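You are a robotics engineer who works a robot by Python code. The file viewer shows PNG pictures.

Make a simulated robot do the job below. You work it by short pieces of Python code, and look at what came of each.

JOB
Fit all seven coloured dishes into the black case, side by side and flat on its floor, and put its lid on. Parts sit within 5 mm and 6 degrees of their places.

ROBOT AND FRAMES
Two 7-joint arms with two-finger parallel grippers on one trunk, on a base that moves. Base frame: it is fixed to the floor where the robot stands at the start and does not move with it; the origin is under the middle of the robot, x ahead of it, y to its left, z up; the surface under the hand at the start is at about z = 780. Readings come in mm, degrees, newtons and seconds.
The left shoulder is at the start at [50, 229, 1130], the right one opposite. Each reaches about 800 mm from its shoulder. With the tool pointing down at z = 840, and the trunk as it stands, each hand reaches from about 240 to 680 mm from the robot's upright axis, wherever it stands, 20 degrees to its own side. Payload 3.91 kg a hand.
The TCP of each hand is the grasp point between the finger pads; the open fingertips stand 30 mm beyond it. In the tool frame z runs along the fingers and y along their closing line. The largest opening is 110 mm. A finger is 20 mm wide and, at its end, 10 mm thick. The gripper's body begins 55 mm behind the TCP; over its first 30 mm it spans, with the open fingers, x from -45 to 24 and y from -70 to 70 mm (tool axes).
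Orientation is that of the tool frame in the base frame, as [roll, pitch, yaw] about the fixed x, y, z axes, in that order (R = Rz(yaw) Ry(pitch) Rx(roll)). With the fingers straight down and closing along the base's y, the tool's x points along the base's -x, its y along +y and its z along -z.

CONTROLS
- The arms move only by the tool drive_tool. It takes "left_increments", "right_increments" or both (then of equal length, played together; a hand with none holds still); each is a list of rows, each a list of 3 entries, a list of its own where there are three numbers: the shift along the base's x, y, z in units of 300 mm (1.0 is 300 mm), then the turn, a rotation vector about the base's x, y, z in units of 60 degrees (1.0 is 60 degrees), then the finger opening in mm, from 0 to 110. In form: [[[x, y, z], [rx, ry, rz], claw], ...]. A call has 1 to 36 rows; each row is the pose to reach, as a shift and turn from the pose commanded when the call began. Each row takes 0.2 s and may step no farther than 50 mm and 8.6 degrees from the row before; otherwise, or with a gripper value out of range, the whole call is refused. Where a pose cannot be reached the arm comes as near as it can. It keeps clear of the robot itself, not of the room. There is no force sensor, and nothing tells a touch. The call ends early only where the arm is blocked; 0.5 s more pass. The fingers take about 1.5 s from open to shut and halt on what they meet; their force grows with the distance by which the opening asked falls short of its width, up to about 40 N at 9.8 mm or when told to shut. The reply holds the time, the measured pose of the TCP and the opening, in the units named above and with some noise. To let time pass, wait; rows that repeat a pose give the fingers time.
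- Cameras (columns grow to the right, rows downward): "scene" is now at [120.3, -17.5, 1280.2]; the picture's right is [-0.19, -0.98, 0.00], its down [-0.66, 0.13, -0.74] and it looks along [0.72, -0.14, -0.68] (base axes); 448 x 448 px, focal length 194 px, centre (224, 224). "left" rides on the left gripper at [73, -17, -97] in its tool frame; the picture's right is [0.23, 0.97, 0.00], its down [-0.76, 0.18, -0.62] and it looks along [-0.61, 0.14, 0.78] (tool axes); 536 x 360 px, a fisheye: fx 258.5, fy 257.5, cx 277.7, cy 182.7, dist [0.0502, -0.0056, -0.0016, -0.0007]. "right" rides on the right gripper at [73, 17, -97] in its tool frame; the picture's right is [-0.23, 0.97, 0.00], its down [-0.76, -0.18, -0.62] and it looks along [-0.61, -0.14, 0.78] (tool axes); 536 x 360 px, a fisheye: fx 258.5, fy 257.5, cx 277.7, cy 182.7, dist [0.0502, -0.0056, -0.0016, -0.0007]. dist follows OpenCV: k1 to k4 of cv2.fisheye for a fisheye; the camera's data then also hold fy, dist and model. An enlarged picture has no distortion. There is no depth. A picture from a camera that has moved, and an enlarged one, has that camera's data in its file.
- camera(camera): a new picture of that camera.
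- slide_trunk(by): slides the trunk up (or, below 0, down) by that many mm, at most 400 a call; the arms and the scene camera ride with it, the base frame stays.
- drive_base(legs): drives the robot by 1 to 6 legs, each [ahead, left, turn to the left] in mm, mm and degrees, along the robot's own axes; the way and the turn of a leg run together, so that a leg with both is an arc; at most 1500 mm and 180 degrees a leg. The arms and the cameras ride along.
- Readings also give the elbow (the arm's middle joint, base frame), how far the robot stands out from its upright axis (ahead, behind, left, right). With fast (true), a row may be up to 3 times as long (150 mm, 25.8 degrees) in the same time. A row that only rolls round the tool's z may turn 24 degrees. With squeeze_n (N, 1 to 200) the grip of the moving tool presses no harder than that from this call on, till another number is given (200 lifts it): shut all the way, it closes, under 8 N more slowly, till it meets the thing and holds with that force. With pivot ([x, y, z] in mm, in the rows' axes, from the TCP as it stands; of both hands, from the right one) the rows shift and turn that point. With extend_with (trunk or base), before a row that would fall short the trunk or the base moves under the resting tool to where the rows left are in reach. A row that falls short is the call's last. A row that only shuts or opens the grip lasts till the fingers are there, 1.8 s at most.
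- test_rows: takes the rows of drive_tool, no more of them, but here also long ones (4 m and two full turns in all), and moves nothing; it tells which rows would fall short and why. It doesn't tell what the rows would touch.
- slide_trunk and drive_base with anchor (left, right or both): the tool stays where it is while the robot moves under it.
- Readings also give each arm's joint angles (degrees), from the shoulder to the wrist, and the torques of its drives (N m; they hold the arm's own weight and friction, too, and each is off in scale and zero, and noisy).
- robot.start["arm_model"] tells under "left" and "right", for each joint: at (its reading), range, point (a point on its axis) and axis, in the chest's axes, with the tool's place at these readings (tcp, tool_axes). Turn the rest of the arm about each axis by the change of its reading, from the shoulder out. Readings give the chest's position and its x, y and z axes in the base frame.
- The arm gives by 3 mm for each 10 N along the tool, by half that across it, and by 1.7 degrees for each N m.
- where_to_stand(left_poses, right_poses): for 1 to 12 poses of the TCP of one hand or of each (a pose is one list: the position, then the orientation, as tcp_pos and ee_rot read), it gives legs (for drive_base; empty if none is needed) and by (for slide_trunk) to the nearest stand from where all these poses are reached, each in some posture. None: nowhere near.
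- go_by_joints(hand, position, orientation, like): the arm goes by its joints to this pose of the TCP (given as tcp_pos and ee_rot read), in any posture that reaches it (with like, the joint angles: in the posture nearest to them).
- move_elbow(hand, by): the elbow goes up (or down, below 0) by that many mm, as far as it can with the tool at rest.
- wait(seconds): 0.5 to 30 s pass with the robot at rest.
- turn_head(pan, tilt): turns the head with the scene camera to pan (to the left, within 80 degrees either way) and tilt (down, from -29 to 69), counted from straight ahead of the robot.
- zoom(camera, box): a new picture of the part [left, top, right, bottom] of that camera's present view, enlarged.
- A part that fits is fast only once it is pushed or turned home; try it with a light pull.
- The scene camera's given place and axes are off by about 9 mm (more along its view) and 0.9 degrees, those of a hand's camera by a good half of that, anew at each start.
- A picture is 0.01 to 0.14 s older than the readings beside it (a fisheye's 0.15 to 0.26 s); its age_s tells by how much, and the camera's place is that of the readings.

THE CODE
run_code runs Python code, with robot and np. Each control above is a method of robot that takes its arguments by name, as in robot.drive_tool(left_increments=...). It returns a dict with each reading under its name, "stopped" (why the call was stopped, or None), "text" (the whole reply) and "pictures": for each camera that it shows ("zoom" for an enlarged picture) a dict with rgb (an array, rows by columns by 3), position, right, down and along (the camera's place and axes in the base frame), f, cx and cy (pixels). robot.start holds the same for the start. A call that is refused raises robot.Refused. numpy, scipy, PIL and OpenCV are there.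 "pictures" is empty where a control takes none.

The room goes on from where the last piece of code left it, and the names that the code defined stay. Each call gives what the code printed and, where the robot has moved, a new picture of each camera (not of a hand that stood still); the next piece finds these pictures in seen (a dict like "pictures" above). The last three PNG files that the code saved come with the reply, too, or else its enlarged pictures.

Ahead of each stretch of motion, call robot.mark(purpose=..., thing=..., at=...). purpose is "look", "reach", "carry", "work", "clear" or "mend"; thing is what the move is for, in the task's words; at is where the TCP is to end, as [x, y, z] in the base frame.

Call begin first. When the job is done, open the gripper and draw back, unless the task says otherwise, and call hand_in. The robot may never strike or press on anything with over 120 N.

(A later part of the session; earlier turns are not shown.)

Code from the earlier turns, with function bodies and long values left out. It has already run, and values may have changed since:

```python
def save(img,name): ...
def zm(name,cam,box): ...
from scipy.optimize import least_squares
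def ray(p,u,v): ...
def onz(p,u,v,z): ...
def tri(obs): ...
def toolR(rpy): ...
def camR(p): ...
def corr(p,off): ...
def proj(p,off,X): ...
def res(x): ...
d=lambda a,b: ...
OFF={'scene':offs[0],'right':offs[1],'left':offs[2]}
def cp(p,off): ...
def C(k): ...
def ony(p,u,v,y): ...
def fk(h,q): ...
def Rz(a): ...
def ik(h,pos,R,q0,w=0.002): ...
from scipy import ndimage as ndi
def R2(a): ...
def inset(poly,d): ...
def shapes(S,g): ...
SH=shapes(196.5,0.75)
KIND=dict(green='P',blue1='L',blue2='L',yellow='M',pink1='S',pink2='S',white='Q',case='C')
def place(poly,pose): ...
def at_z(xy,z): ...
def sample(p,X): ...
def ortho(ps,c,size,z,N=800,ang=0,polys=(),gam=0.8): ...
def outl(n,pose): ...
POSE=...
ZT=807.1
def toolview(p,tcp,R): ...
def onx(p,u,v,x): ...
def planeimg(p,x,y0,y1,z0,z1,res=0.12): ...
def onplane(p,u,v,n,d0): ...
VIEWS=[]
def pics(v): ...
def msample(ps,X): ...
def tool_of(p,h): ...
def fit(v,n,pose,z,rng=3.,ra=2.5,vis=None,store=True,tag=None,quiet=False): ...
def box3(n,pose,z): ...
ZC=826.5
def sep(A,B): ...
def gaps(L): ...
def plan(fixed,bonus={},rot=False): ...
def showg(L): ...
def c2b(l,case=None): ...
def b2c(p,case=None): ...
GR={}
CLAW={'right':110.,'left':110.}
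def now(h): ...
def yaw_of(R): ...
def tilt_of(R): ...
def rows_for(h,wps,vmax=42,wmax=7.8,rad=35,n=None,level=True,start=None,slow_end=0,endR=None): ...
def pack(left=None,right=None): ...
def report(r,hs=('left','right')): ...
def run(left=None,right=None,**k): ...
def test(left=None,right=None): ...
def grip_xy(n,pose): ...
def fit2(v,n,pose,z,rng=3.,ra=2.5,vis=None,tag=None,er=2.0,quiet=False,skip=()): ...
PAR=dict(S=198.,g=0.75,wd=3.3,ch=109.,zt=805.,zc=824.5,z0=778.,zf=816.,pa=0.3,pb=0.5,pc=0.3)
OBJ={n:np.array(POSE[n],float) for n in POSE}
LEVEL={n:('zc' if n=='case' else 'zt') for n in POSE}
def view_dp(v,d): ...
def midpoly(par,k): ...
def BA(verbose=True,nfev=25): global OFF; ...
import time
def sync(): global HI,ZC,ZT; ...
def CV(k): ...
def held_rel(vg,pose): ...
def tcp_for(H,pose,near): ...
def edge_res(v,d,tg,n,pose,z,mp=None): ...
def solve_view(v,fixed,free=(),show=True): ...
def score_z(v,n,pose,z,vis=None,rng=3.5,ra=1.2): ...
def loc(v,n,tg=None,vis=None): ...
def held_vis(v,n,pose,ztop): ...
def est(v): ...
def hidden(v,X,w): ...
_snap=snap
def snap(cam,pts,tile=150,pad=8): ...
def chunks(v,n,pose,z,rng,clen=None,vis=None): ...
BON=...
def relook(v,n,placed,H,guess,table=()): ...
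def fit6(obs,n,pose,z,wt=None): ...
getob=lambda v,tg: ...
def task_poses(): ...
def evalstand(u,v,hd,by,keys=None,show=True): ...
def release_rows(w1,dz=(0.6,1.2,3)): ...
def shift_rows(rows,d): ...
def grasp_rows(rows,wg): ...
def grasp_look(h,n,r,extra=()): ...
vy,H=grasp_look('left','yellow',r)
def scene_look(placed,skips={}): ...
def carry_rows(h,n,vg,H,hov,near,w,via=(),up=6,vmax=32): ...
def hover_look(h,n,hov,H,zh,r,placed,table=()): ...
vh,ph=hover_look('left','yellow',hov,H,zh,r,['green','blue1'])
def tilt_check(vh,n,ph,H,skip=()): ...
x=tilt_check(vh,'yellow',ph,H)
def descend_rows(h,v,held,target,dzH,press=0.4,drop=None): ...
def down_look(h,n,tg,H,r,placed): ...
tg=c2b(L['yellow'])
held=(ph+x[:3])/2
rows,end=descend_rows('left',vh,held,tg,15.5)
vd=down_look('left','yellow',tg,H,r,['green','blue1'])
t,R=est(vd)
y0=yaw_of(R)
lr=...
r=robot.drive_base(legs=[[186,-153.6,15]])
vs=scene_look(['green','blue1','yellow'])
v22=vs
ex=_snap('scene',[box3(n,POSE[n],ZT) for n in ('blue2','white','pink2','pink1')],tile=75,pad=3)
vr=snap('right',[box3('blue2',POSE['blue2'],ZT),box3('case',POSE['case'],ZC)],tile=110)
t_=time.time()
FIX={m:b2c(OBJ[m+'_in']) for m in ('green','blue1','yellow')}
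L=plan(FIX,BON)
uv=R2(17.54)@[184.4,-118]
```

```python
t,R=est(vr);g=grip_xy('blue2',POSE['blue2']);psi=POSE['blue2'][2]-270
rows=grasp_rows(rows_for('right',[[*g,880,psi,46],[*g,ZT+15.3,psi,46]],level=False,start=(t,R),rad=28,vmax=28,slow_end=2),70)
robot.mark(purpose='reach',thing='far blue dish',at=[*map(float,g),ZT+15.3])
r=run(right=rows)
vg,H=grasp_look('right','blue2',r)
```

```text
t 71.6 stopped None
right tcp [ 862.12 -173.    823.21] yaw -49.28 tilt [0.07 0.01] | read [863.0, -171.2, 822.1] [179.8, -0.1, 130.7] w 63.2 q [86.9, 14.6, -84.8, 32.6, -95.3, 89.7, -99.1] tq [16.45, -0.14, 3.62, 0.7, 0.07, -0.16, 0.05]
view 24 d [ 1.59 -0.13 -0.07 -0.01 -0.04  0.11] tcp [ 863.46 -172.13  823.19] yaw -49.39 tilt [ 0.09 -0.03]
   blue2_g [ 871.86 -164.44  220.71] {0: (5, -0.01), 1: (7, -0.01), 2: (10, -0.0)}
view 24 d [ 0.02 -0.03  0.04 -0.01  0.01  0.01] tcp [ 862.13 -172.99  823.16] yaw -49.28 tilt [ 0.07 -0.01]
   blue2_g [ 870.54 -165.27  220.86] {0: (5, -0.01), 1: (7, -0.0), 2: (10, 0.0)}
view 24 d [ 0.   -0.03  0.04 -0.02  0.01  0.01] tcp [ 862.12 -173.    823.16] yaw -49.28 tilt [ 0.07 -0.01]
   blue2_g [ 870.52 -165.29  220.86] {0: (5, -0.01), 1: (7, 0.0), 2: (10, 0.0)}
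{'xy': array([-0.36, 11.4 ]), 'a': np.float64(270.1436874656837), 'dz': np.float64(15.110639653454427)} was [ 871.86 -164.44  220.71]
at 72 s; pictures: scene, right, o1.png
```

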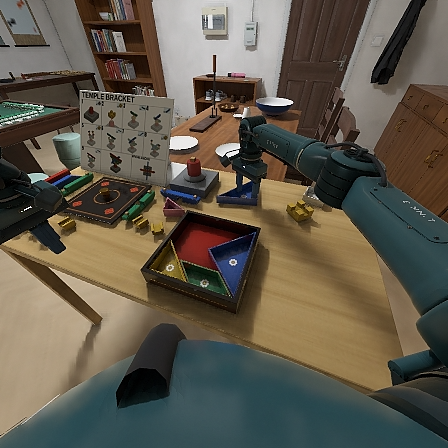

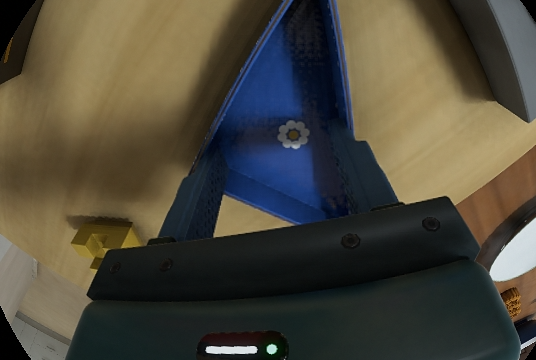

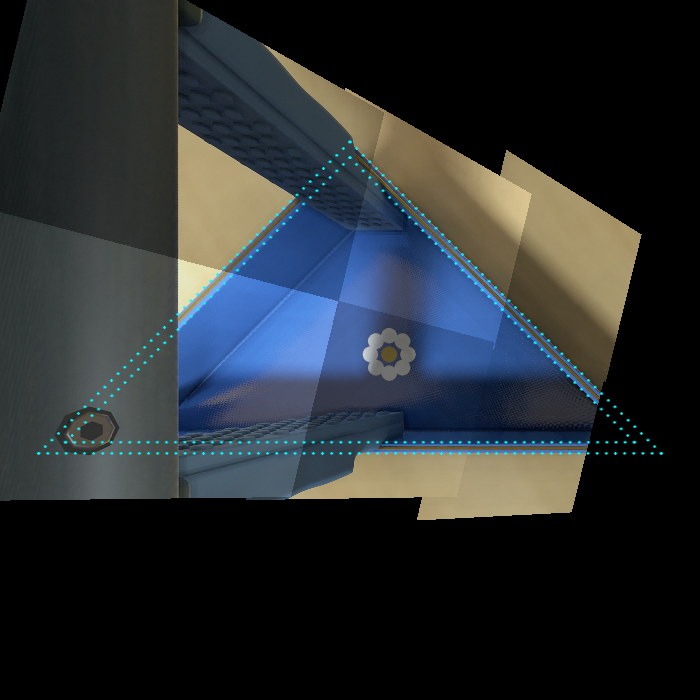

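```python
hov=L['blue2']+[-0.5,0.5,0]
rows,xy,zh=carry_rows('right','blue2',vg,H,hov,-107,70.,up=8,vmax=30)
robot.mark(purpose='carry',thing='far blue dish',at=[*map(float,xy),835.])
r=run(right=rows)
vh,ph=hover_look('right','blue2',hov,H,zh,r,['green','blue1','yellow'])
x=tilt_check(vh,'blue2',ph,H)
```

```text
t 74.6 stopped None
right tcp [650.38 -79.67 875.67] yaw -107.59 tilt [-0.31  0.33] | read [649.6, -80.8, 874.3] [-179.9, 0.3, 72.4] w 63.2 q [88.3, 25.5, -81.6, 94.9, -90.8, 98.1, 10.7] tq [13.41, 0.69, 6.94, 0.03, 0.02, -0.07, 0.01]
view 25 d [ 0.82 -0.64  0.8   0.18 -0.22  0.17] tcp [651.47 -80.25 874.48] yaw -107.77 tilt [-0.12  0.36]
   case [596.79 -63.12 -17.52] {0: (16, -0.06), 1: (23, 0.0)}
blue1 too few chunks
blue1 too few chunks
view 25 d [-1.77 -1.25  2.71 -0.   -0.02  0.04] tcp [648.88 -79.56 872.62] yaw -107.55 tilt [-0.31  0.38]
   case [596.79 -63.12 -17.52] {0: (10, -1.37), 1: (23, 0.14)}
   green_in [518.21 -64.58 -17.72] {1: (10, -0.06), 2: (6, 0.06), 3: (9, -0.15)}
   blue1_in [ 576.79 -127.47   72.53] {}
   yellow_in [554.67  21.11 117.45] {0: (10, -0.03), 1: (14, 0.07), 2: (8, 0.74)}
HELD blue2 case frame [ 66.05   0.11 180.1 ] rim z 857.58 (by grip 857.51) {0: (5, -0.02, 0.04), 1: (7, -0.0, 0.03), 2: (10, 0.01, 0.02)}
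view 26 d [ 0. -0. -0.  0.  0.  0.] tcp [ 296.46 -113.8  1186.36] yaw 0.00 tilt [0. 0.]
   case [596.79 -63.12 -17.52] {0: (13, 0.09), 1: (13, -0.11), 2: (14, 0.04), 3: (5, -0.4)}
26 scene blue2 [661.11 -84.1  162.62] edges {0: (7, -0.09, 0.11), 1: (7, 2.34, 0.9), 2: (8, -0.06, 0.04)}
blue2 case [ 66.17  -0.07 180.64] z 858.78 tilt about u,v [ 0.4  -1.79] sd [0.1  0.07 0.09 0.1  0.19 0.22] corner z [856.73 859.14 860.45] cost 141.7
at 78 s; pictures: scene, right, o1.png, o2.png
```

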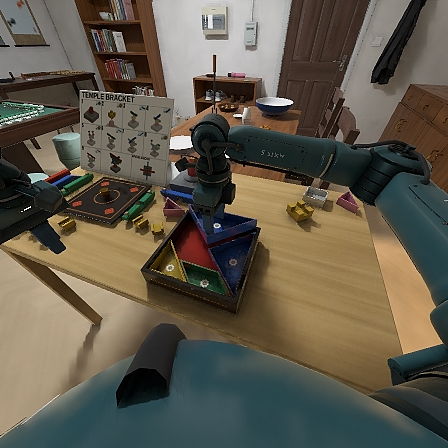

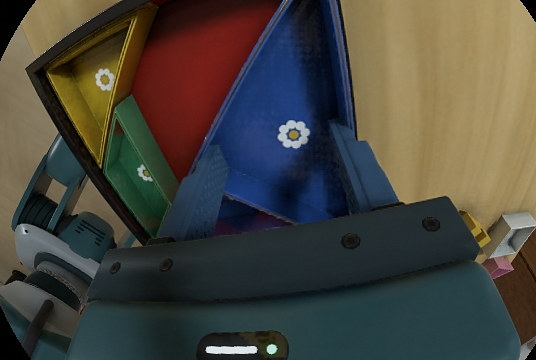

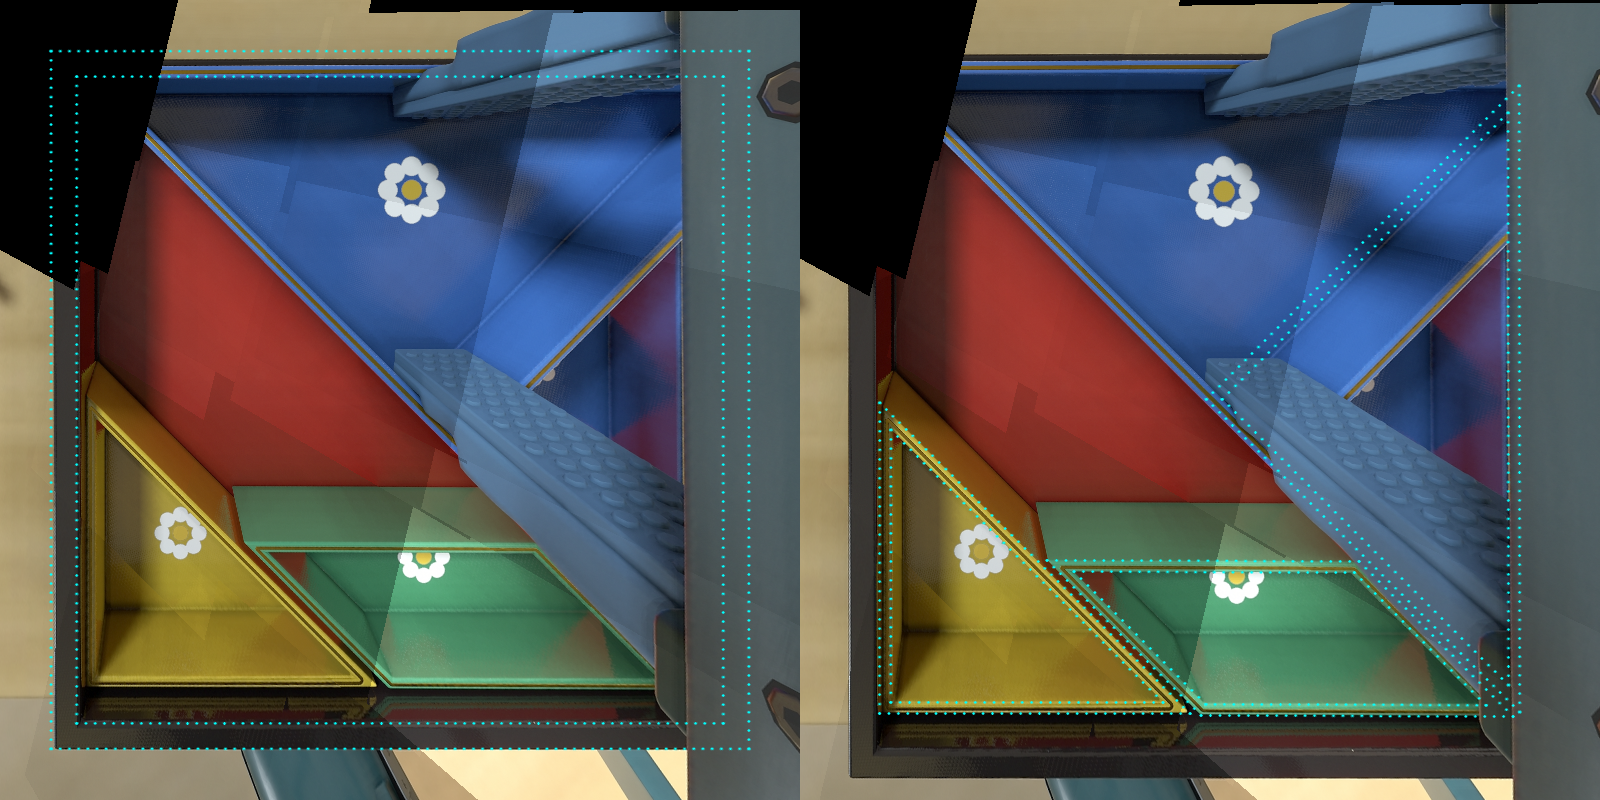

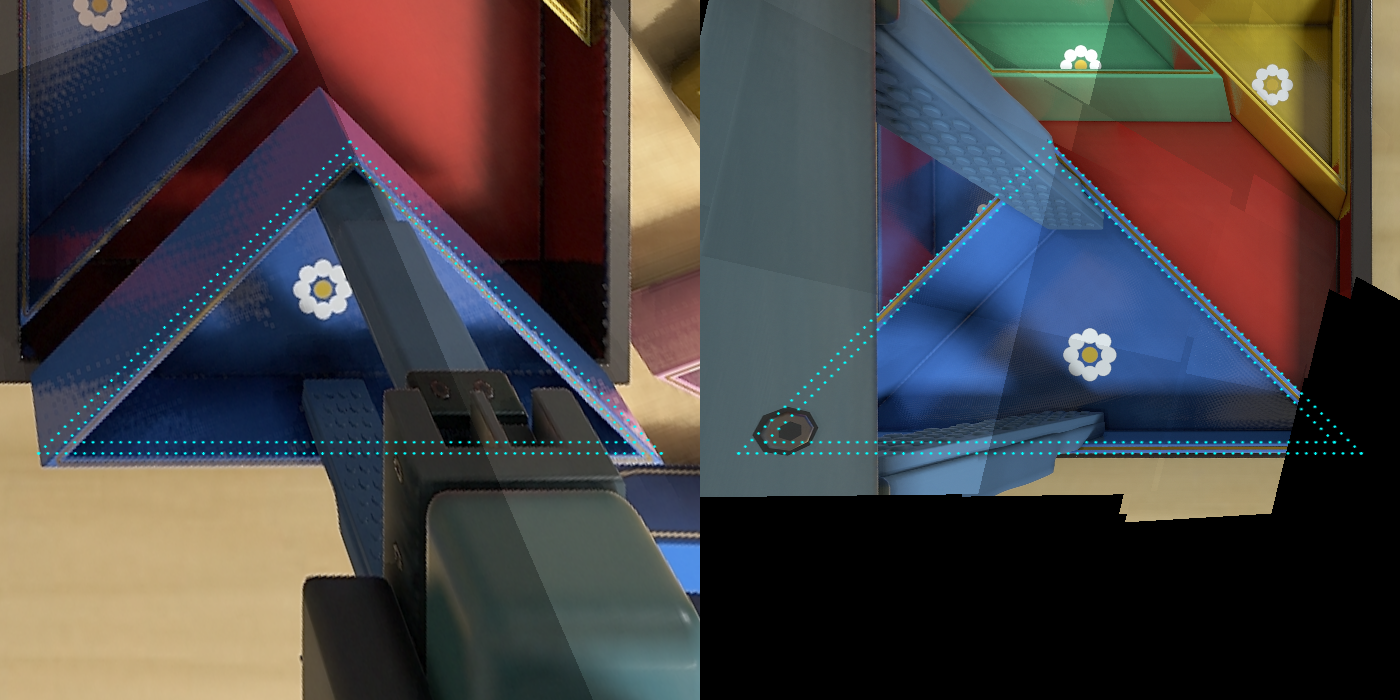

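```python
def outer_obs(v,e,lo,hi,rng=3.5):
    """the case's outer rim edge alone (dark rim against the table), stored as if on the mid line"""
    mid=place(inset(SH['C'],4),POSE['case']);a,b=mid[e],mid[(e+1)%4];t=(b-a)/np.linalg.norm(b-a);nn=np.array([t[1],-t[0]]);m=(a+b)/2
    ps=pics(v);p0=cp(v['full'],OFF[v['cam']]+v['dp']);Rc=camR(p0);s=np.arange(4-rng,4+rng,.1);ob=[];ss=[]
    for al in np.arange(lo,hi,8):
        XY=m+np.linspace(al,al+8,10)[:,None,None]*t+s[None,:,None]*nn
        col,ok=msample(ps,at_z(XY.reshape(-1,2),ZC))
        if not ok.all() or hidden(v,at_z(XY[[0,-1],len(s)//2],ZC),v.get('w')).any(): continue
        pr=col.reshape(10,len(s),3).mean(0); g=ndi.gaussian_filter1d(pr[:,0]+pr[:,1]-pr[:,2],1.5,order=1); j=g.argmax()
        X=at_z(m+(al+4)*t+(s[j]-4.05)*nn,ZC)[0];q=Rc.T@(X-p0['position']);ob.append((e,q/np.linalg.norm(q)));ss.append(s[j]-4.05)
    print('outer',e,np.array(ss)); return ob
def addobs(v,tg,ob):
    old=[o for o in v['obs'] if o[0]==tg]; es={e for e,_ in ob}
    v['obs']=[o for o in v['obs'] if o[0]!=tg]+[(tg,tg,[o for o in (old[0][2] if old else []) if o[0] not in es]+ob)]
v=vh; v['obs']=[]; v['d']=np.array([0.82,-0.64,0.8,0.18,-0.22,0.17]);v['dp']=view_dp(v,v['d'])
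hv=held_vis(v,'blue2',ph,859)
for it in range(2):
    fit2(v,'case',POSE['case'],ZC,rng=0.3,ra=.2,er=1.2,vis=hv); addobs(v,'case',outer_obs(v,3,5,70))
    solve_view(v,['case'])
for m in ('green','yellow'): print(b2c(fit2(v,m,OBJ[m+'_in'],PAR['zf'],rng=2.5,ra=.6,er=2,vis=hv,tag=m+'_in')),b2c(OBJ[m+'_in']))
save(np.hstack([ortho(pics(v),POSE['case'],250,ZC,800,POSE['case'][2],outl('case',POSE['case'])),ortho(pics(v),POSE['case'],250,PAR['zf'],800,POSE['case'][2],outl('green',OBJ['green_in'])+outl('yellow',OBJ['yellow_in']))]),'o1.png')
```

```text
25 right case [596.79 -63.22 -17.5 ] edges {0: (15, 0.06, 0.15), 1: (23, -0.01, 0.07)}
outer 3 [0.55 0.55 0.65 0.65 0.65 0.75 0.75 0.75]
view 25 d [ 0.25 -0.99  1.09  0.15 -0.2   0.14] tcp [651.03 -79.88 874.04] yaw -107.74 tilt [-0.14  0.37]
   case [596.79 -63.12 -17.52] {0: (15, -0.07), 1: (23, 0.02), 3: (8, -0.0)}
25 right case [596.69 -63.22 -17.56] edges {0: (16, -0.01, 0.2), 1: (23, -0.05, 0.07)}
outer 3 [-0.05 -0.05 -0.05  0.05  0.05  0.05  0.05  0.05]
view 25 d [ 0.25 -0.95  1.13  0.16 -0.21  0.15] tcp [651.   -79.93 874.03] yaw -107.75 tilt [-0.13  0.37]
   case [596.79 -63.12 -17.52] {0: (16, -0.07), 1: (23, 0.02), 3: (8, 0.04)}
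25 right green [519.01 -64.18 -17.92] edges {1: (10, 0.05, 0.06), 2: (6, 0.03, 0.01), 3: (9, 0.06, 0.04)}
[-73.86 -24.42  -0.4 ] [-74.51 -25.04  -0.2 ]
25 right yellow [555.07  21.01 117.25] edges {0: (10, -0.04, 0.13), 1: (14, 0.01, 0.04), 2: (10, 1.92, 0.07)}
[-65.11  67.68 134.76] [-65.52  67.65 134.96]
at 78 s; pictures: o1.png
```

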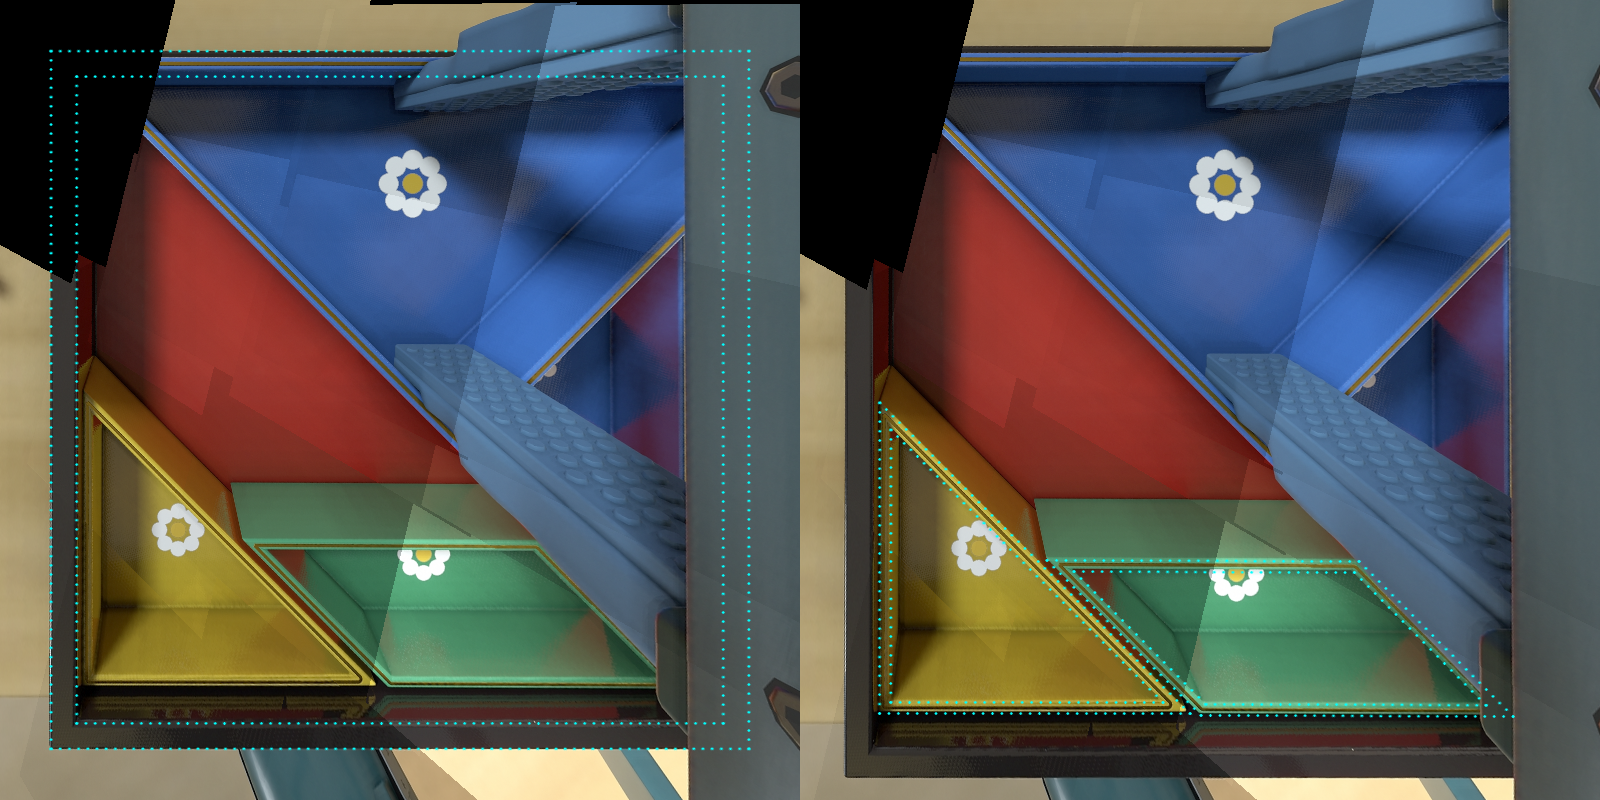

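```python
def held_fit(v,n,H,guess):
    t,R=est(v); ph=fit2(v,n,guess,t[2]-H['dz'],tag='x',quiet=True)
    def f(x): return np.r_[edge_res(v,v['d'],'x',n,x[:3],x[3])[1],(x[3]-t[2]+H['dz'])/0.4]
    s=least_squares(f,np.r_[ph,t[2]-H['dz']],loss='soft_l1'); ph=s.x[:3]; e,_,E=edge_res(v,v['d'],'x',n,ph,s.x[3])
    v['held']=[o for o in v['obs'] if o[0]=='x'][0];v['obs']=[o for o in v['obs'] if o[0]!='x']
    print('HELD',n,'case frame',b2c(ph),'rim z %.2f (by grip %.2f)'%(s.x[3],t[2]-H['dz']),{int(k):(int((E==k).sum()),round(float(np.median(e[E==k])),2),round(float(e[E==k].std()),2)) for k in set(E)})
    return ph,s.x[3]
vh['obs']=[o for o in vh['obs'] if o[0]!='yellow_in']
ph,zz=held_fit(vh,'blue2',H,ph)
x=tilt_check(vh,'blue2',ph,H)
print(L['blue2'])
```

```text
HELD blue2 case frame [ 68.2    0.46 179.9 ] rim z 858.94 (by grip 858.92) {0: (5, 0.0, 0.03), 1: (7, -0.0, 0.02), 2: (10, 0.01, 0.02)}
view 27 d [ 0. -0. -0.  0.  0. -0.] tcp [ 296.46 -113.8  1186.36] yaw 0.00 tilt [0. 0.]
   case [596.79 -63.12 -17.52] {0: (13, 0.1), 1: (13, -0.1), 2: (14, 0.04), 3: (7, -0.61)}
27 scene blue2 [662.47 -83.01 162.6 ] edges {0: (8, -0.04, 0.08), 1: (11, -0.12, 0.14), 2: (8, 0.01, 0.04)}
blue2 case [ 68.37   0.62 180.  ] z 859.03 tilt about u,v [-0.27  0.11] sd [0.04 0.03 0.04 0.05 0.07 0.09] corner z [859.15 859.43 858.5 ] cost 9.7
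[ 67.33  -1.25 180.  ]
at 80 s; pictures: o2.png
```

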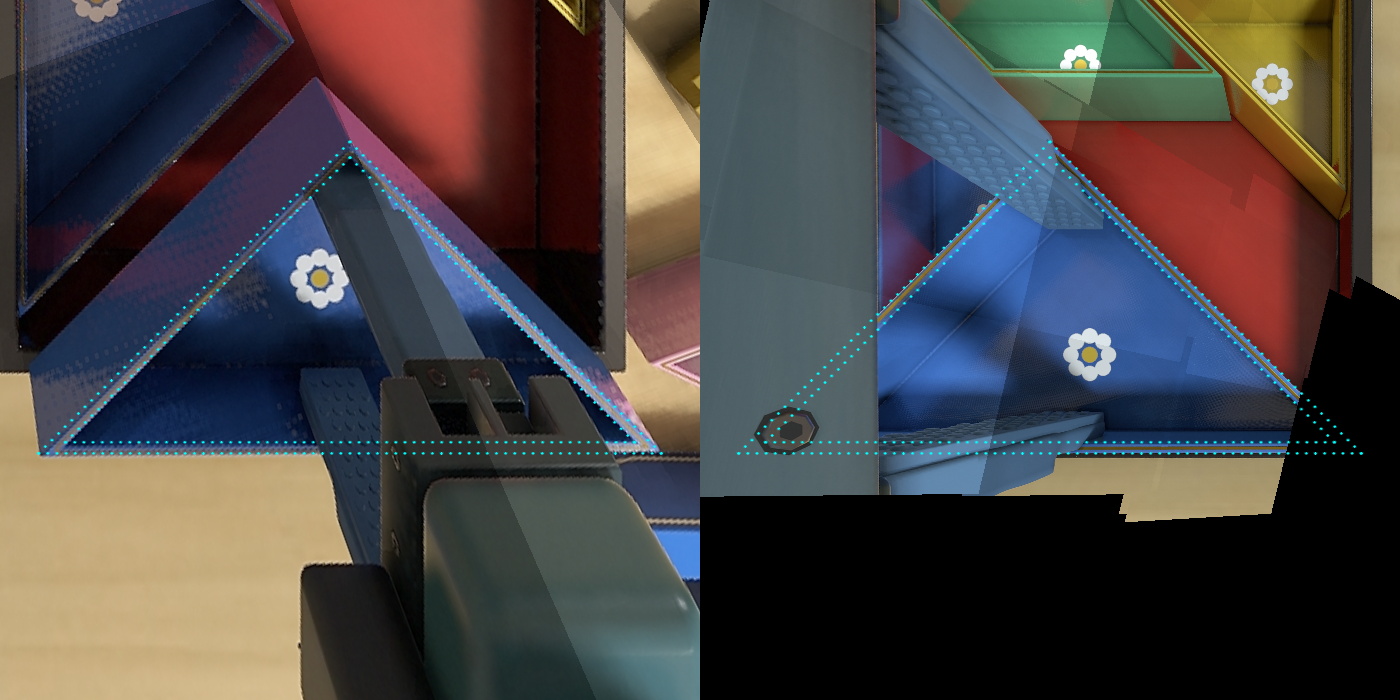

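```python
held=(ph+x[:3])/2
tg=c2b([67.25,-1.1,180]); PAR['zf']=819.5
rows,end=descend_rows('right',vh,held,tg,H['dz'])
e_=R2(POSE['case'][2])@[-0.55,0.5]
for i,r_ in enumerate(rows):
    f=[1,1,1,1,.5,0,0,0,0][i]; r_[0][0]+=f*e_[0]/300; r_[0][1]+=f*e_[1]/300
rows[0][0][2]=-0.5/300;rows[1][0][2]=-2/300
robot.mark(purpose='carry',thing='far blue dish',at=[*map(float,end)])
r=run(right=rows)
v=snap('right',[box3('case',POSE['case'],ZC),box3('blue2',tg,PAR['zf'])],tile=120); v['w']=r['right_gripper_width']; vd=v
t,R=est(v); Rc=camR(v['full']); v['d']=np.r_[Rc.T@(end-t),vh['d'][3:]]; v['dp']=view_dp(v,v['d'])
loc(v,'case'); pd_,zd=held_fit(v,'blue2',H,tg); OBJ['blue2_in']=pd_.copy();LEVEL['blue2_in']='zf'
vs=scene_look(['green','blue1','yellow','blue2'])
save(ortho(pics(v),POSE['case'],250,ZC,800,POSE['case'][2],outl('case',POSE['case'])),'o1.png')
```

```text
t 82.0 stopped None
right tcp [650.16 -80.02 836.96] yaw -107.56 tilt [-0.26  0.24] | read [648.3, -81.0, 836.3] [-179.9, 0.3, 72.5] w 63.3 q [84.6, 25.9, -83.9, 95.5, -94.3, 94.5, 10.5] tq [13.19, 0.39, 6.72, 0.73, -0.12, -0.11, 0.09]
view 28 d [-0.43 -0.3   0.74 -0.04 -0.01  0.05] tcp [649.68 -79.99 836.19] yaw -107.61 tilt [-0.31  0.24]
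   case [596.79 -63.12 -17.52] {0: (14, -0.04), 1: (17, 0.02), 3: (8, 0.0)}
HELD blue2 case frame [ 66.97   0.03 180.09] rim z 820.97 (by grip 821.08) {0: (5, -0.0, 0.02), 1: (7, -0.0, 0.02), 2: (10, -0.0, 0.01)}
view 29 d [ 0. -0. -0. -0.  0. -0.] tcp [ 296.46 -113.8  1186.36] yaw 0.00 tilt [0. 0.]
   case [596.79 -63.12 -17.52] {0: (13, 0.11), 1: (13, -0.07), 2: (14, 0.04), 3: (12, -0.02)}
29 scene green [518.31 -64.38 -17.66] edges {0: (3, 0.06, 0.04), 1: (5, -0.06, 0.05), 2: (3, 0.01, 0.03)}
    green [-74.47 -24.82  -0.14] known [-74.51 -25.04  -0.2 ]
29 scene blue1 [ 576.99 -127.37   72.53] edges {0: (8, 0.04, 0.01), 2: (8, 0.01, 0.04)}
    blue1 [  0.46 -67.23  90.05] known [  0.29 -67.38  90.05]
29 scene yellow [554.87  21.31 117.45] edges {1: (8, 0.02, 0.06), 2: (5, -0.02, 0.02)}
    yellow [-65.39  67.9  134.96] known [-65.52  67.65 134.96]
29 scene blue2 [661.56 -83.45 162.69] edges {0: (8, 0.05, 0.07), 1: (8, 0.24, 0.18), 2: (8, 0.02, 0.04)}
    blue2 [ 67.89   0.11 180.21] known [ 66.97   0.03 180.09]
at 85 s; pictures: scene, right, o2.png, o1.png
```

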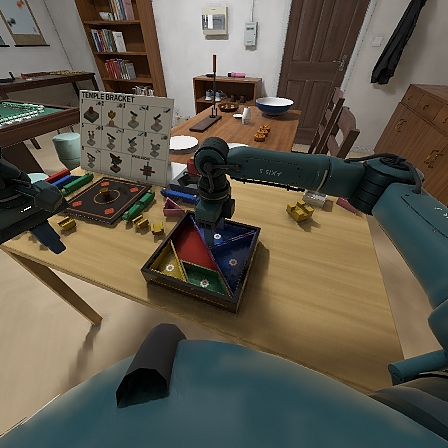

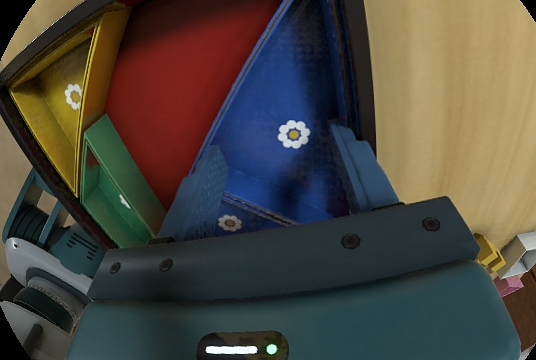

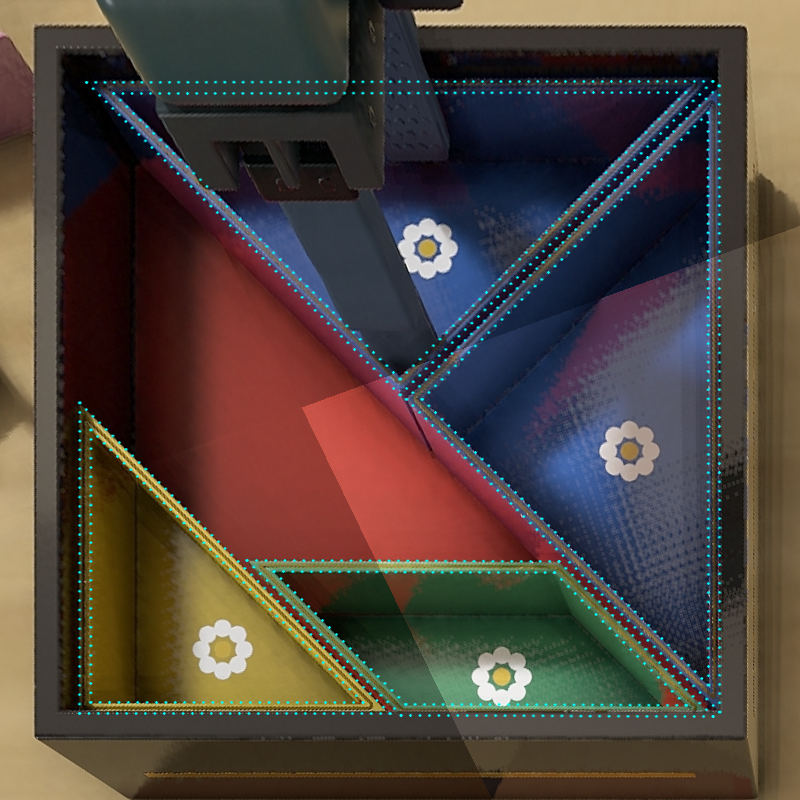

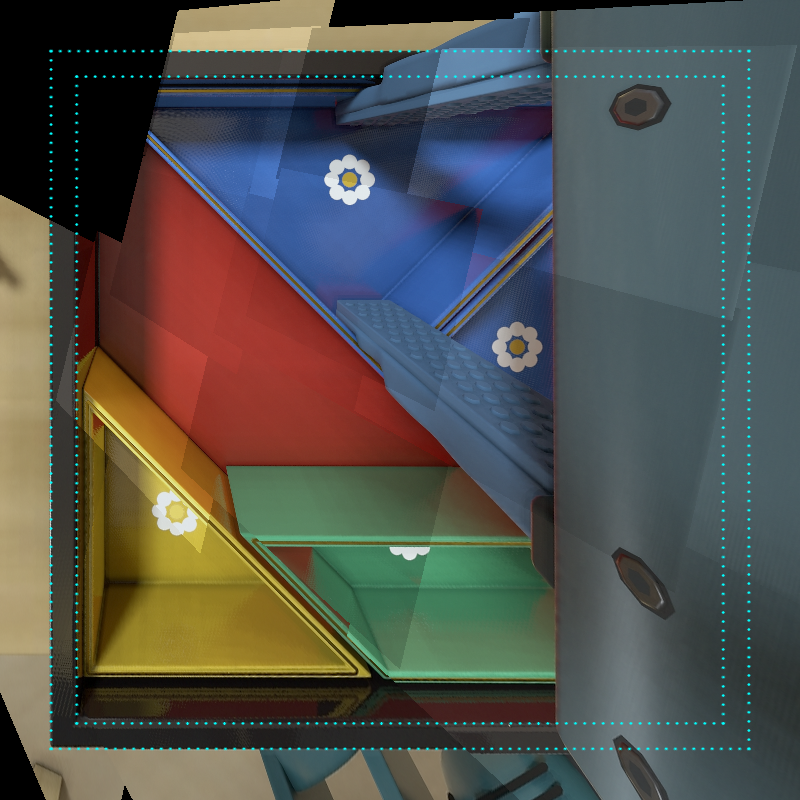

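```python
dxy=R2(POSE['case'][2])@np.array([0.35,-1.25])
end=est(vd)[0]+np.r_[dxy,-1.9]
robot.mark(purpose='carry',thing='far blue dish',at=[*map(float,end)])
r=run(right=[[[dxy[0]/300,dxy[1]/300,z/300],[0,0,0],CLAW['right']] for z in (-0.2,-1.9)])
v=snap('right',[box3('case',POSE['case'],ZC),box3('blue2',tg,PAR['zf'])],tile=120); v['w']=r['right_gripper_width']
v['d']=vd['d'].copy(); v['dp']=view_dp(v,v['d']); vd2=v
loc(v,'case'); pd_,zd=held_fit(v,'blue2',H,tg); OBJ['blue2_in']=pd_.copy()
vs=scene_look(['green','blue1','yellow','blue2'])
```

```text
t 85.3 stopped None
right tcp [649.9  -81.38 835.65] yaw -107.39 tilt [ 0.12 -0.03] | read [648.8, -81.6, 835.2] [179.8, 0.1, 72.7] w 63.5 q [84.4, 26.3, -83.9, 96.0, -94.6, 94.1, 10.4] tq [11.36, 1.68, 5.09, 0.26, -0.2, 0.12, 0.04]
view 30 d [-0.33 -0.83  0.25 -0.12 -0.02  0.13] tcp [649.81 -80.71 834.94] yaw -107.50 tilt [-0.03 -0.05]
   case [596.79 -63.12 -17.52] {0: (13, -0.02), 1: (16, 0.02), 3: (8, -0.02)}
HELD blue2 case frame [ 67.69  -0.28 180.24] rim z 820.01 (by grip 819.83) {0: (5, 0.01, 0.02), 1: (7, 0.05, 0.17), 2: (10, 0.02, 0.05)}
view 31 d [-0. -0. -0.  0. -0.  0.] tcp [ 296.05 -113.7  1186.35] yaw 0.00 tilt [0. 0.]
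   case [596.79 -63.12 -17.52] {0: (13, 0.02), 1: (13, -0.03), 2: (14, 0.08), 3: (10, -0.1)}
31 scene green [518.11 -64.48 -17.72] edges {0: (3, 0.12, 0.03), 1: (5, -0.02, 0.04), 2: (3, 0.01, 0.03)}
    green [-74.63 -24.97  -0.2 ] known [-74.51 -25.04  -0.2 ]
31 scene blue1 [ 576.89 -127.37   72.59] edges {0: (8, -0.01, 0.04), 2: (8, -0.01, 0.02)}
    blue1 [  0.36 -67.26  90.11] known [  0.29 -67.38  90.05]
31 scene yellow [554.77  21.21 117.45] edges {1: (8, 0.01, 0.04), 2: (5, 0.02, 0.02)}
    yellow [-65.46  67.78 134.96] known [-65.52  67.65 134.96]
31 scene blue2 [660.66 -84.76 162.73] edges {0: (8, 0.02, 0.08), 1: (8, 0.25, 0.15), 2: (8, 0.06, 0.04)}
    blue2 [ 67.42  -1.41 180.24] known [ 67.69  -0.28 180.24]
at 88 s; pictures: scene, o2.png
```

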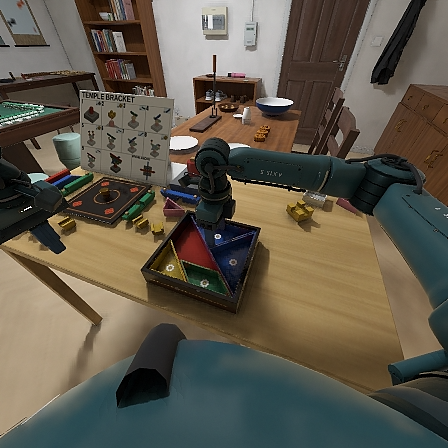

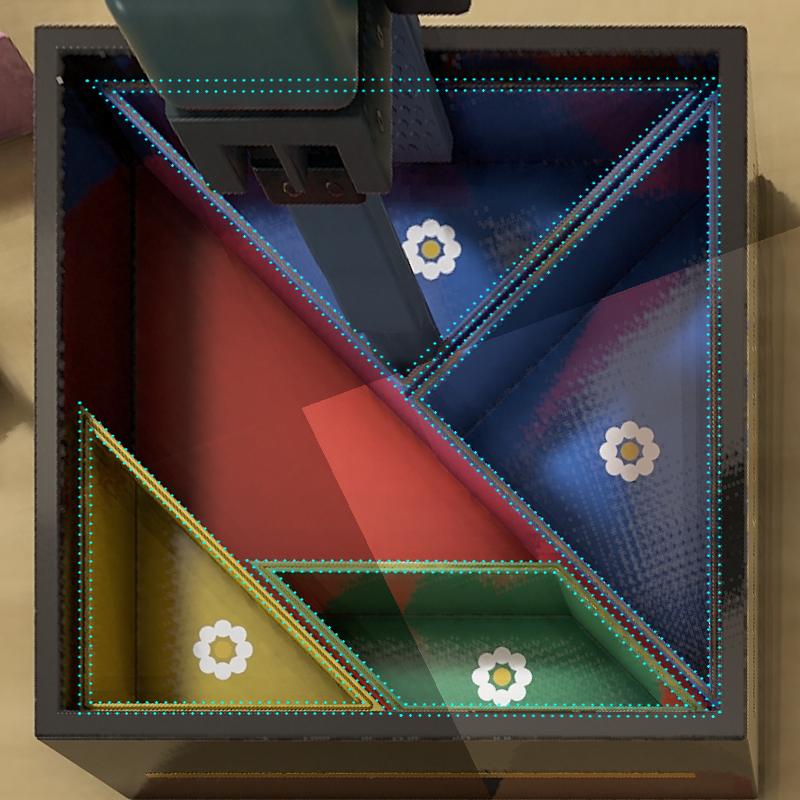

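```python
OBJ['blue2_in']=c2b([67.5,-1.0,180.2])
for vv in (vs,VIEWS[29]): vv['obs']=[o for o in vv['obs'] if o[0]!='blue2_in']
t,R=est(vd2);y0=yaw_of(R);g=grip_xy('pink2',POSE['pink2']);print(g,POSE['pink2'])
CLAW['right']=50.
for psi in (-6.2,-8,-10,-12):
    rr=release_rows(50,(0.8,1.5,3.5))+shift_rows(rows_for('right',[[*t[:2],890,y0,50],[*g,874,psi,0]],level=False,start=(t+[0,0,2.5],R),rad=28,vmax=42),[0,0,3.5])
    ext=[[list(np.array(rr[-1][0])+[0,0,-dz/300]),rr[-1][1],0] for dz in (25,52)]
    print(psi,len(rr));test(right=rr+ext)
```

```text
[ 844.58 -509.45] [ 844.32 -511.86   83.82]
-6.2 19
every row is in reach
-8 19
every row is in reach
-10 19
every row is in reach
-12 19
every row is in reach
at 90 s; pictures: scene
```

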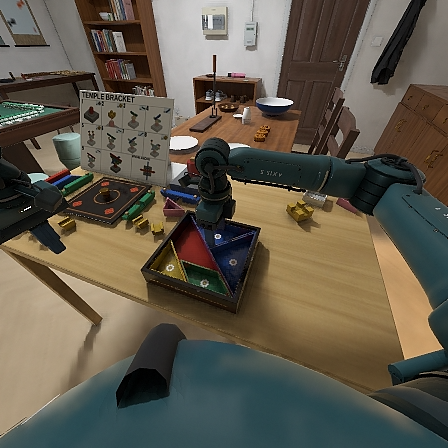

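```python
psi=-8
rr=release_rows(50,(0.5,1.0,3))+shift_rows(rows_for('right',[[*t[:2],890,y0,50],[*g,874,psi,0]],level=False,start=(t+[0,0,2.3],R),rad=28,vmax=42),[0,0,3])
robot.mark(purpose='reach',thing='right pink dish',at=[*map(float,g),822.])
r=run(right=rr)
v=snap('right',[box3('pink2',POSE['pink2'],ZT),box3('white',POSE['white'],ZT)],tile=110); v['w']=0; vp=v
fit2(v,'pink2',POSE['pink2'],ZT,rng=4);fit2(v,'white',POSE['white'],ZT,rng=4)
loc(v,'pink2');fit2(v,'white',POSE['white'],ZT,rng=3,er=1.5);solve_view(v,['pink2'],['white'])
save(np.hstack([ortho(pics(v),OBJ[n],130,ZT,600,0,outl(n,OBJ[n])) for n in ('white','pink2')]),'o1.png')
vs=scene_look(['green','blue1','yellow','blue2'])
```

```text
t 94.7 stopped None
right tcp [ 843.78 -511.94  875.24] yaw -8.10 tilt [-0.01  0.05] | read [843.8, -511.7, 872.5] [179.9, -0.1, 171.9] w 0.0 q [89.6, 51.4, -79.4, 39.9, -98.0, 96.4, -170.1] tq [13.21, -0.03, 4.27, 0.64, 0.12, 0.03, 0.05]
32 right pink2 [ 844.02 -514.06   84.18] edges {0: (6, 0.02, 0.02), 1: (5, 0.16, 0.04), 2: (2, 0.15, 0.02)}
32 right white [ 866.13 -413.38  -30.05] edges {0: (6, 0.01, 0.03), 1: (6, 0.12, 0.03), 2: (6, 0.14, 0.02), 3: (6, 0.16, 0.04)}
view 32 d [ 2.17 -0.73  0.6  -0.   -0.01  0.1 ] tcp [ 844.39 -509.84  874.32] yaw -8.18 tilt [0.03 0.03]
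   pink2 [ 844.32 -511.86   83.82] {0: (6, 0.0), 1: (5, 0.01), 2: (2, 0.02)}
32 right white [ 866.43 -411.68  -30.17] edges {0: (6, -0.06, 0.03), 1: (6, -0.01, 0.02), 2: (6, -0.08, 0.01), 3: (6, -0.03, 0.05)}
view 32 d [ 2.1  -0.71  0.56  0.01  0.03  0.14] tcp [ 844.36 -509.91  874.36] yaw -8.19 tilt [0.09 0.02]
   pink2 [ 844.32 -511.86   83.82] {0: (6, 0.01), 1: (5, 0.01), 2: (2, 0.03)}
   white [ 866.51 -411.6   -30.15] {0: (6, -0.02), 1: (6, 0.01), 2: (6, -0.02), 3: (6, 0.0)}
view 33 d [-0. -0. -0.  0. -0.  0.] tcp [ 296.35 -113.9  1186.36] yaw 0.00 tilt [0. 0.]
   case [596.79 -63.12 -17.52] {0: (13, -0.01), 1: (11, -0.1), 2: (14, 0.11), 3: (14, -0.03)}
33 scene green [518.31 -64.48 -17.66] edges {0: (3, 0.03, 0.02), 1: (5, -0.07, 0.05), 2: (3, -0.0, 0.02)}
    green [-74.44 -24.91  -0.14] known [-74.51 -25.04  -0.2 ]
33 scene blue1 [ 576.99 -127.47   72.53] edges {0: (8, 0.01, 0.01), 2: (8, 0.05, 0.03)}
    blue1 [  0.49 -67.32  90.05] known [  0.29 -67.38  90.05]
33 scene yellow [554.87  21.21 117.45] edges {1: (8, 0.03, 0.02), 2: (5, 0.03, 0.09)}
    yellow [-65.36  67.81 134.96] known [-65.52  67.65 134.96]
33 scene blue2 [660.86 -84.79 162.56] edges {0: (8, 0.11, 0.02), 1: (12, 0.24, 0.1), 2: (8, 0.1, 0.03)}
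    blue2 [ 67.62  -1.38 180.08] known [ 67.5  -1.  180.2]
at 95 s; pictures: scene, right, o1.png, o2.png
```

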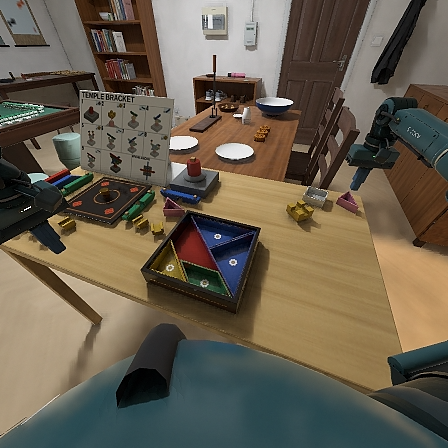

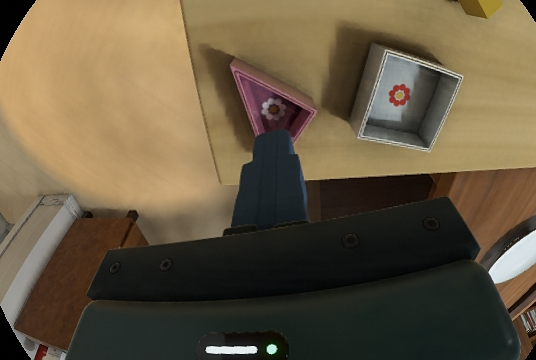

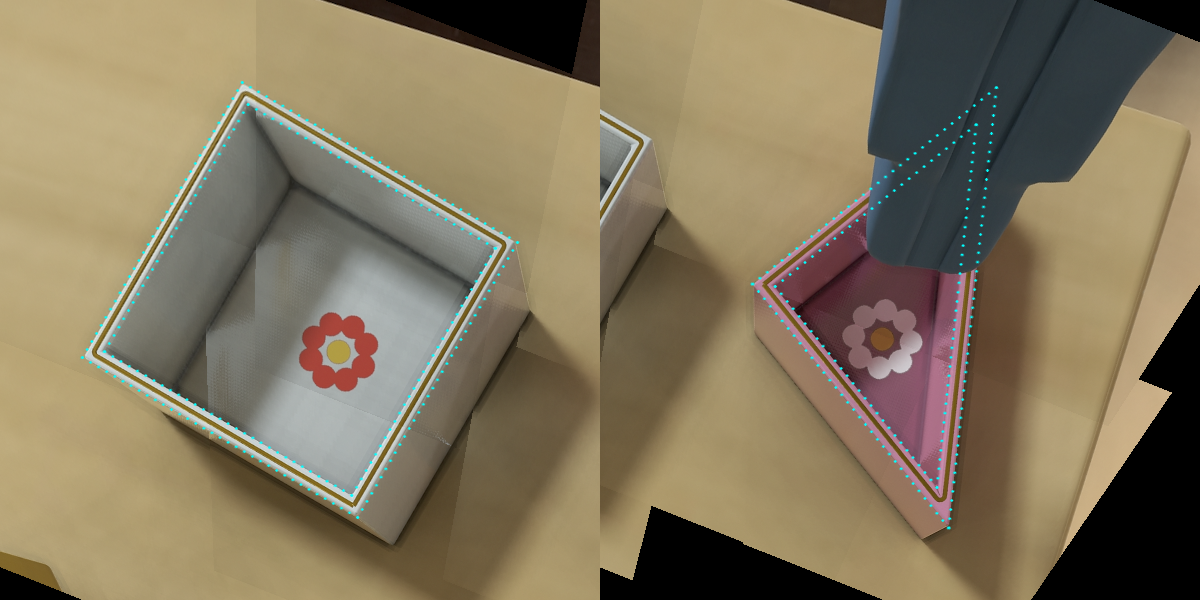

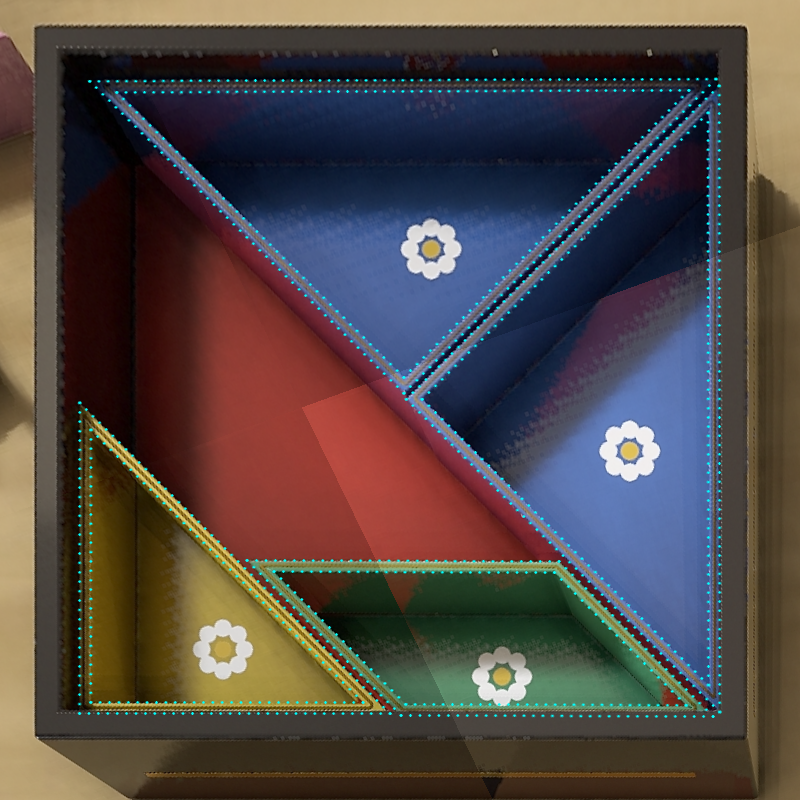

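```python
POSE['white']=OBJ['white'].copy(); OBJ['blue2_in']=c2b([67.5,-1.3,180.1])
t,R=est(vp); g=place(np.array([[GR['S'][0]+0.3,0]]),POSE['pink2'])[0]
rows=grasp_rows(rows_for('right',[[*g,ZT+13.5,-8,0]],level=False,start=(t,R),vmax=18,slow_end=1),20)
robot.mark(purpose='reach',thing='right pink dish',at=[*map(float,g),ZT+13.5])
r=run(right=rows)
vg,H=grasp_look('right','pink2',r,extra=['white'])
FIX={m:b2c(OBJ[m+'_in']) for m in ('green','blue1','yellow','blue2')}
BON={('pink2','green'):0.9,('pink2','blue1'):0.9,('white','pink2'):0.5}
L=plan(FIX,BON);showg(L);print(L)
```

```text
t 101.4 stopped None
right tcp [ 844.19 -509.57  821.07] yaw -7.64 tilt [0.05 0.  ] | read [843.1, -510.1, 820.4] [179.8, -0.1, 172.5] w 12.9 q [83.5, 51.4, -79.3, 40.2, -96.7, 90.6, -170.2] tq [12.21, 1.72, 3.65, 0.38, -0.04, -0.02, 0.05]
view 34 d [ 0.74  0.61 -0.91  0.02  0.09 -0.4 ] tcp [ 844.37 -508.84  822.16] yaw -7.27 tilt [-0.11  0.09]
   pink2_g [ 844.32 -511.86   83.82] {0: (5, -0.02), 1: (3, -0.0), 2: (1, -0.05)}
view 34 d [ 0.01  0.06 -0.07 -0.    0.   -0.  ] tcp [ 844.19 -509.56  821.16] yaw -7.64 tilt [0.05 0.  ]
   pink2_g [ 843.84 -512.42   82.78] {0: (5, 0.01), 1: (3, 0.0), 2: (1, -0.0)}
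34 right white [ 866.01 -411.3   -30.09] edges {0: (6, -2.51, 0.06), 1: (6, -0.01, 0.01), 2: (6, 0.51, 0.01), 3: (6, -0.06, 0.01)}
view 34 d [ 0.04 -0.02  1.49  0.19  1.17  0.57] tcp [ 845.05 -509.85  819.89] yaw -7.36 tilt [ 1.31 -0.27]
   white [ 866.51 -411.6   -30.15] {0: (6, -0.1), 1: (6, 0.13), 2: (6, -0.1), 3: (6, 0.17)}
   pink2_g [ 844.44 -512.14   82.37] {0: (5, -0.05), 1: (3, -0.06), 2: (1, -0.18)}
{'xy': array([-0.32, -2.35]), 'a': np.float64(89.72743068242146), 'dz': np.float64(11.842570192998323)} was [ 844.32 -511.86   83.82]
{'green-near': 2.1, 'green-right': 3.2, 'green-blue1': 2.1, 'green-yellow': 2.1, 'green-white': 2.6, 'green-pink2': 1.4, 'blue1-far': 2.9, 'blue1-near': 3.5, 'blue1-right': 1.1, 'blue1-blue2': 1.7, 'blue1-white': 2.2, 'blue1-pink2': 1.7, 'yellow-near': 3.0, 'yellow-left': 0.9, 'yellow-pink1': 3.4, 'yellow-white': 2.5, 'yellow-pink2': 3.5, 'blue2-far': 0.9, 'blue2-left': 4.4, 'blue2-right': 1.9, 'blue2-pink1': 2.4, 'blue2-white': 2.4, 'blue2-pink2': 2.6, 'pink1-far': 2.3, 'pink1-left': 2.1, 'pink1-white': 2.0, 'white-left': 2.8, 'white-pink2': 1.9}
{'green': array([-74.51, -25.04,  -0.2 ]), 'blue1': array([  0.29, -67.38,  90.05]), 'yellow': array([-65.52,  67.65, 134.96]), 'blue2': array([ 67.5,  -1.3, 180.1]), 'pink1': array([ 50.78,  83.14, 270.  ]), 'white': array([ 0.7 , 49.46, 45.  ]), 'pink2': array([-32.88,  -0.55,   0.  ])}
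at 102 s; pictures: scene, right, o1.png
```

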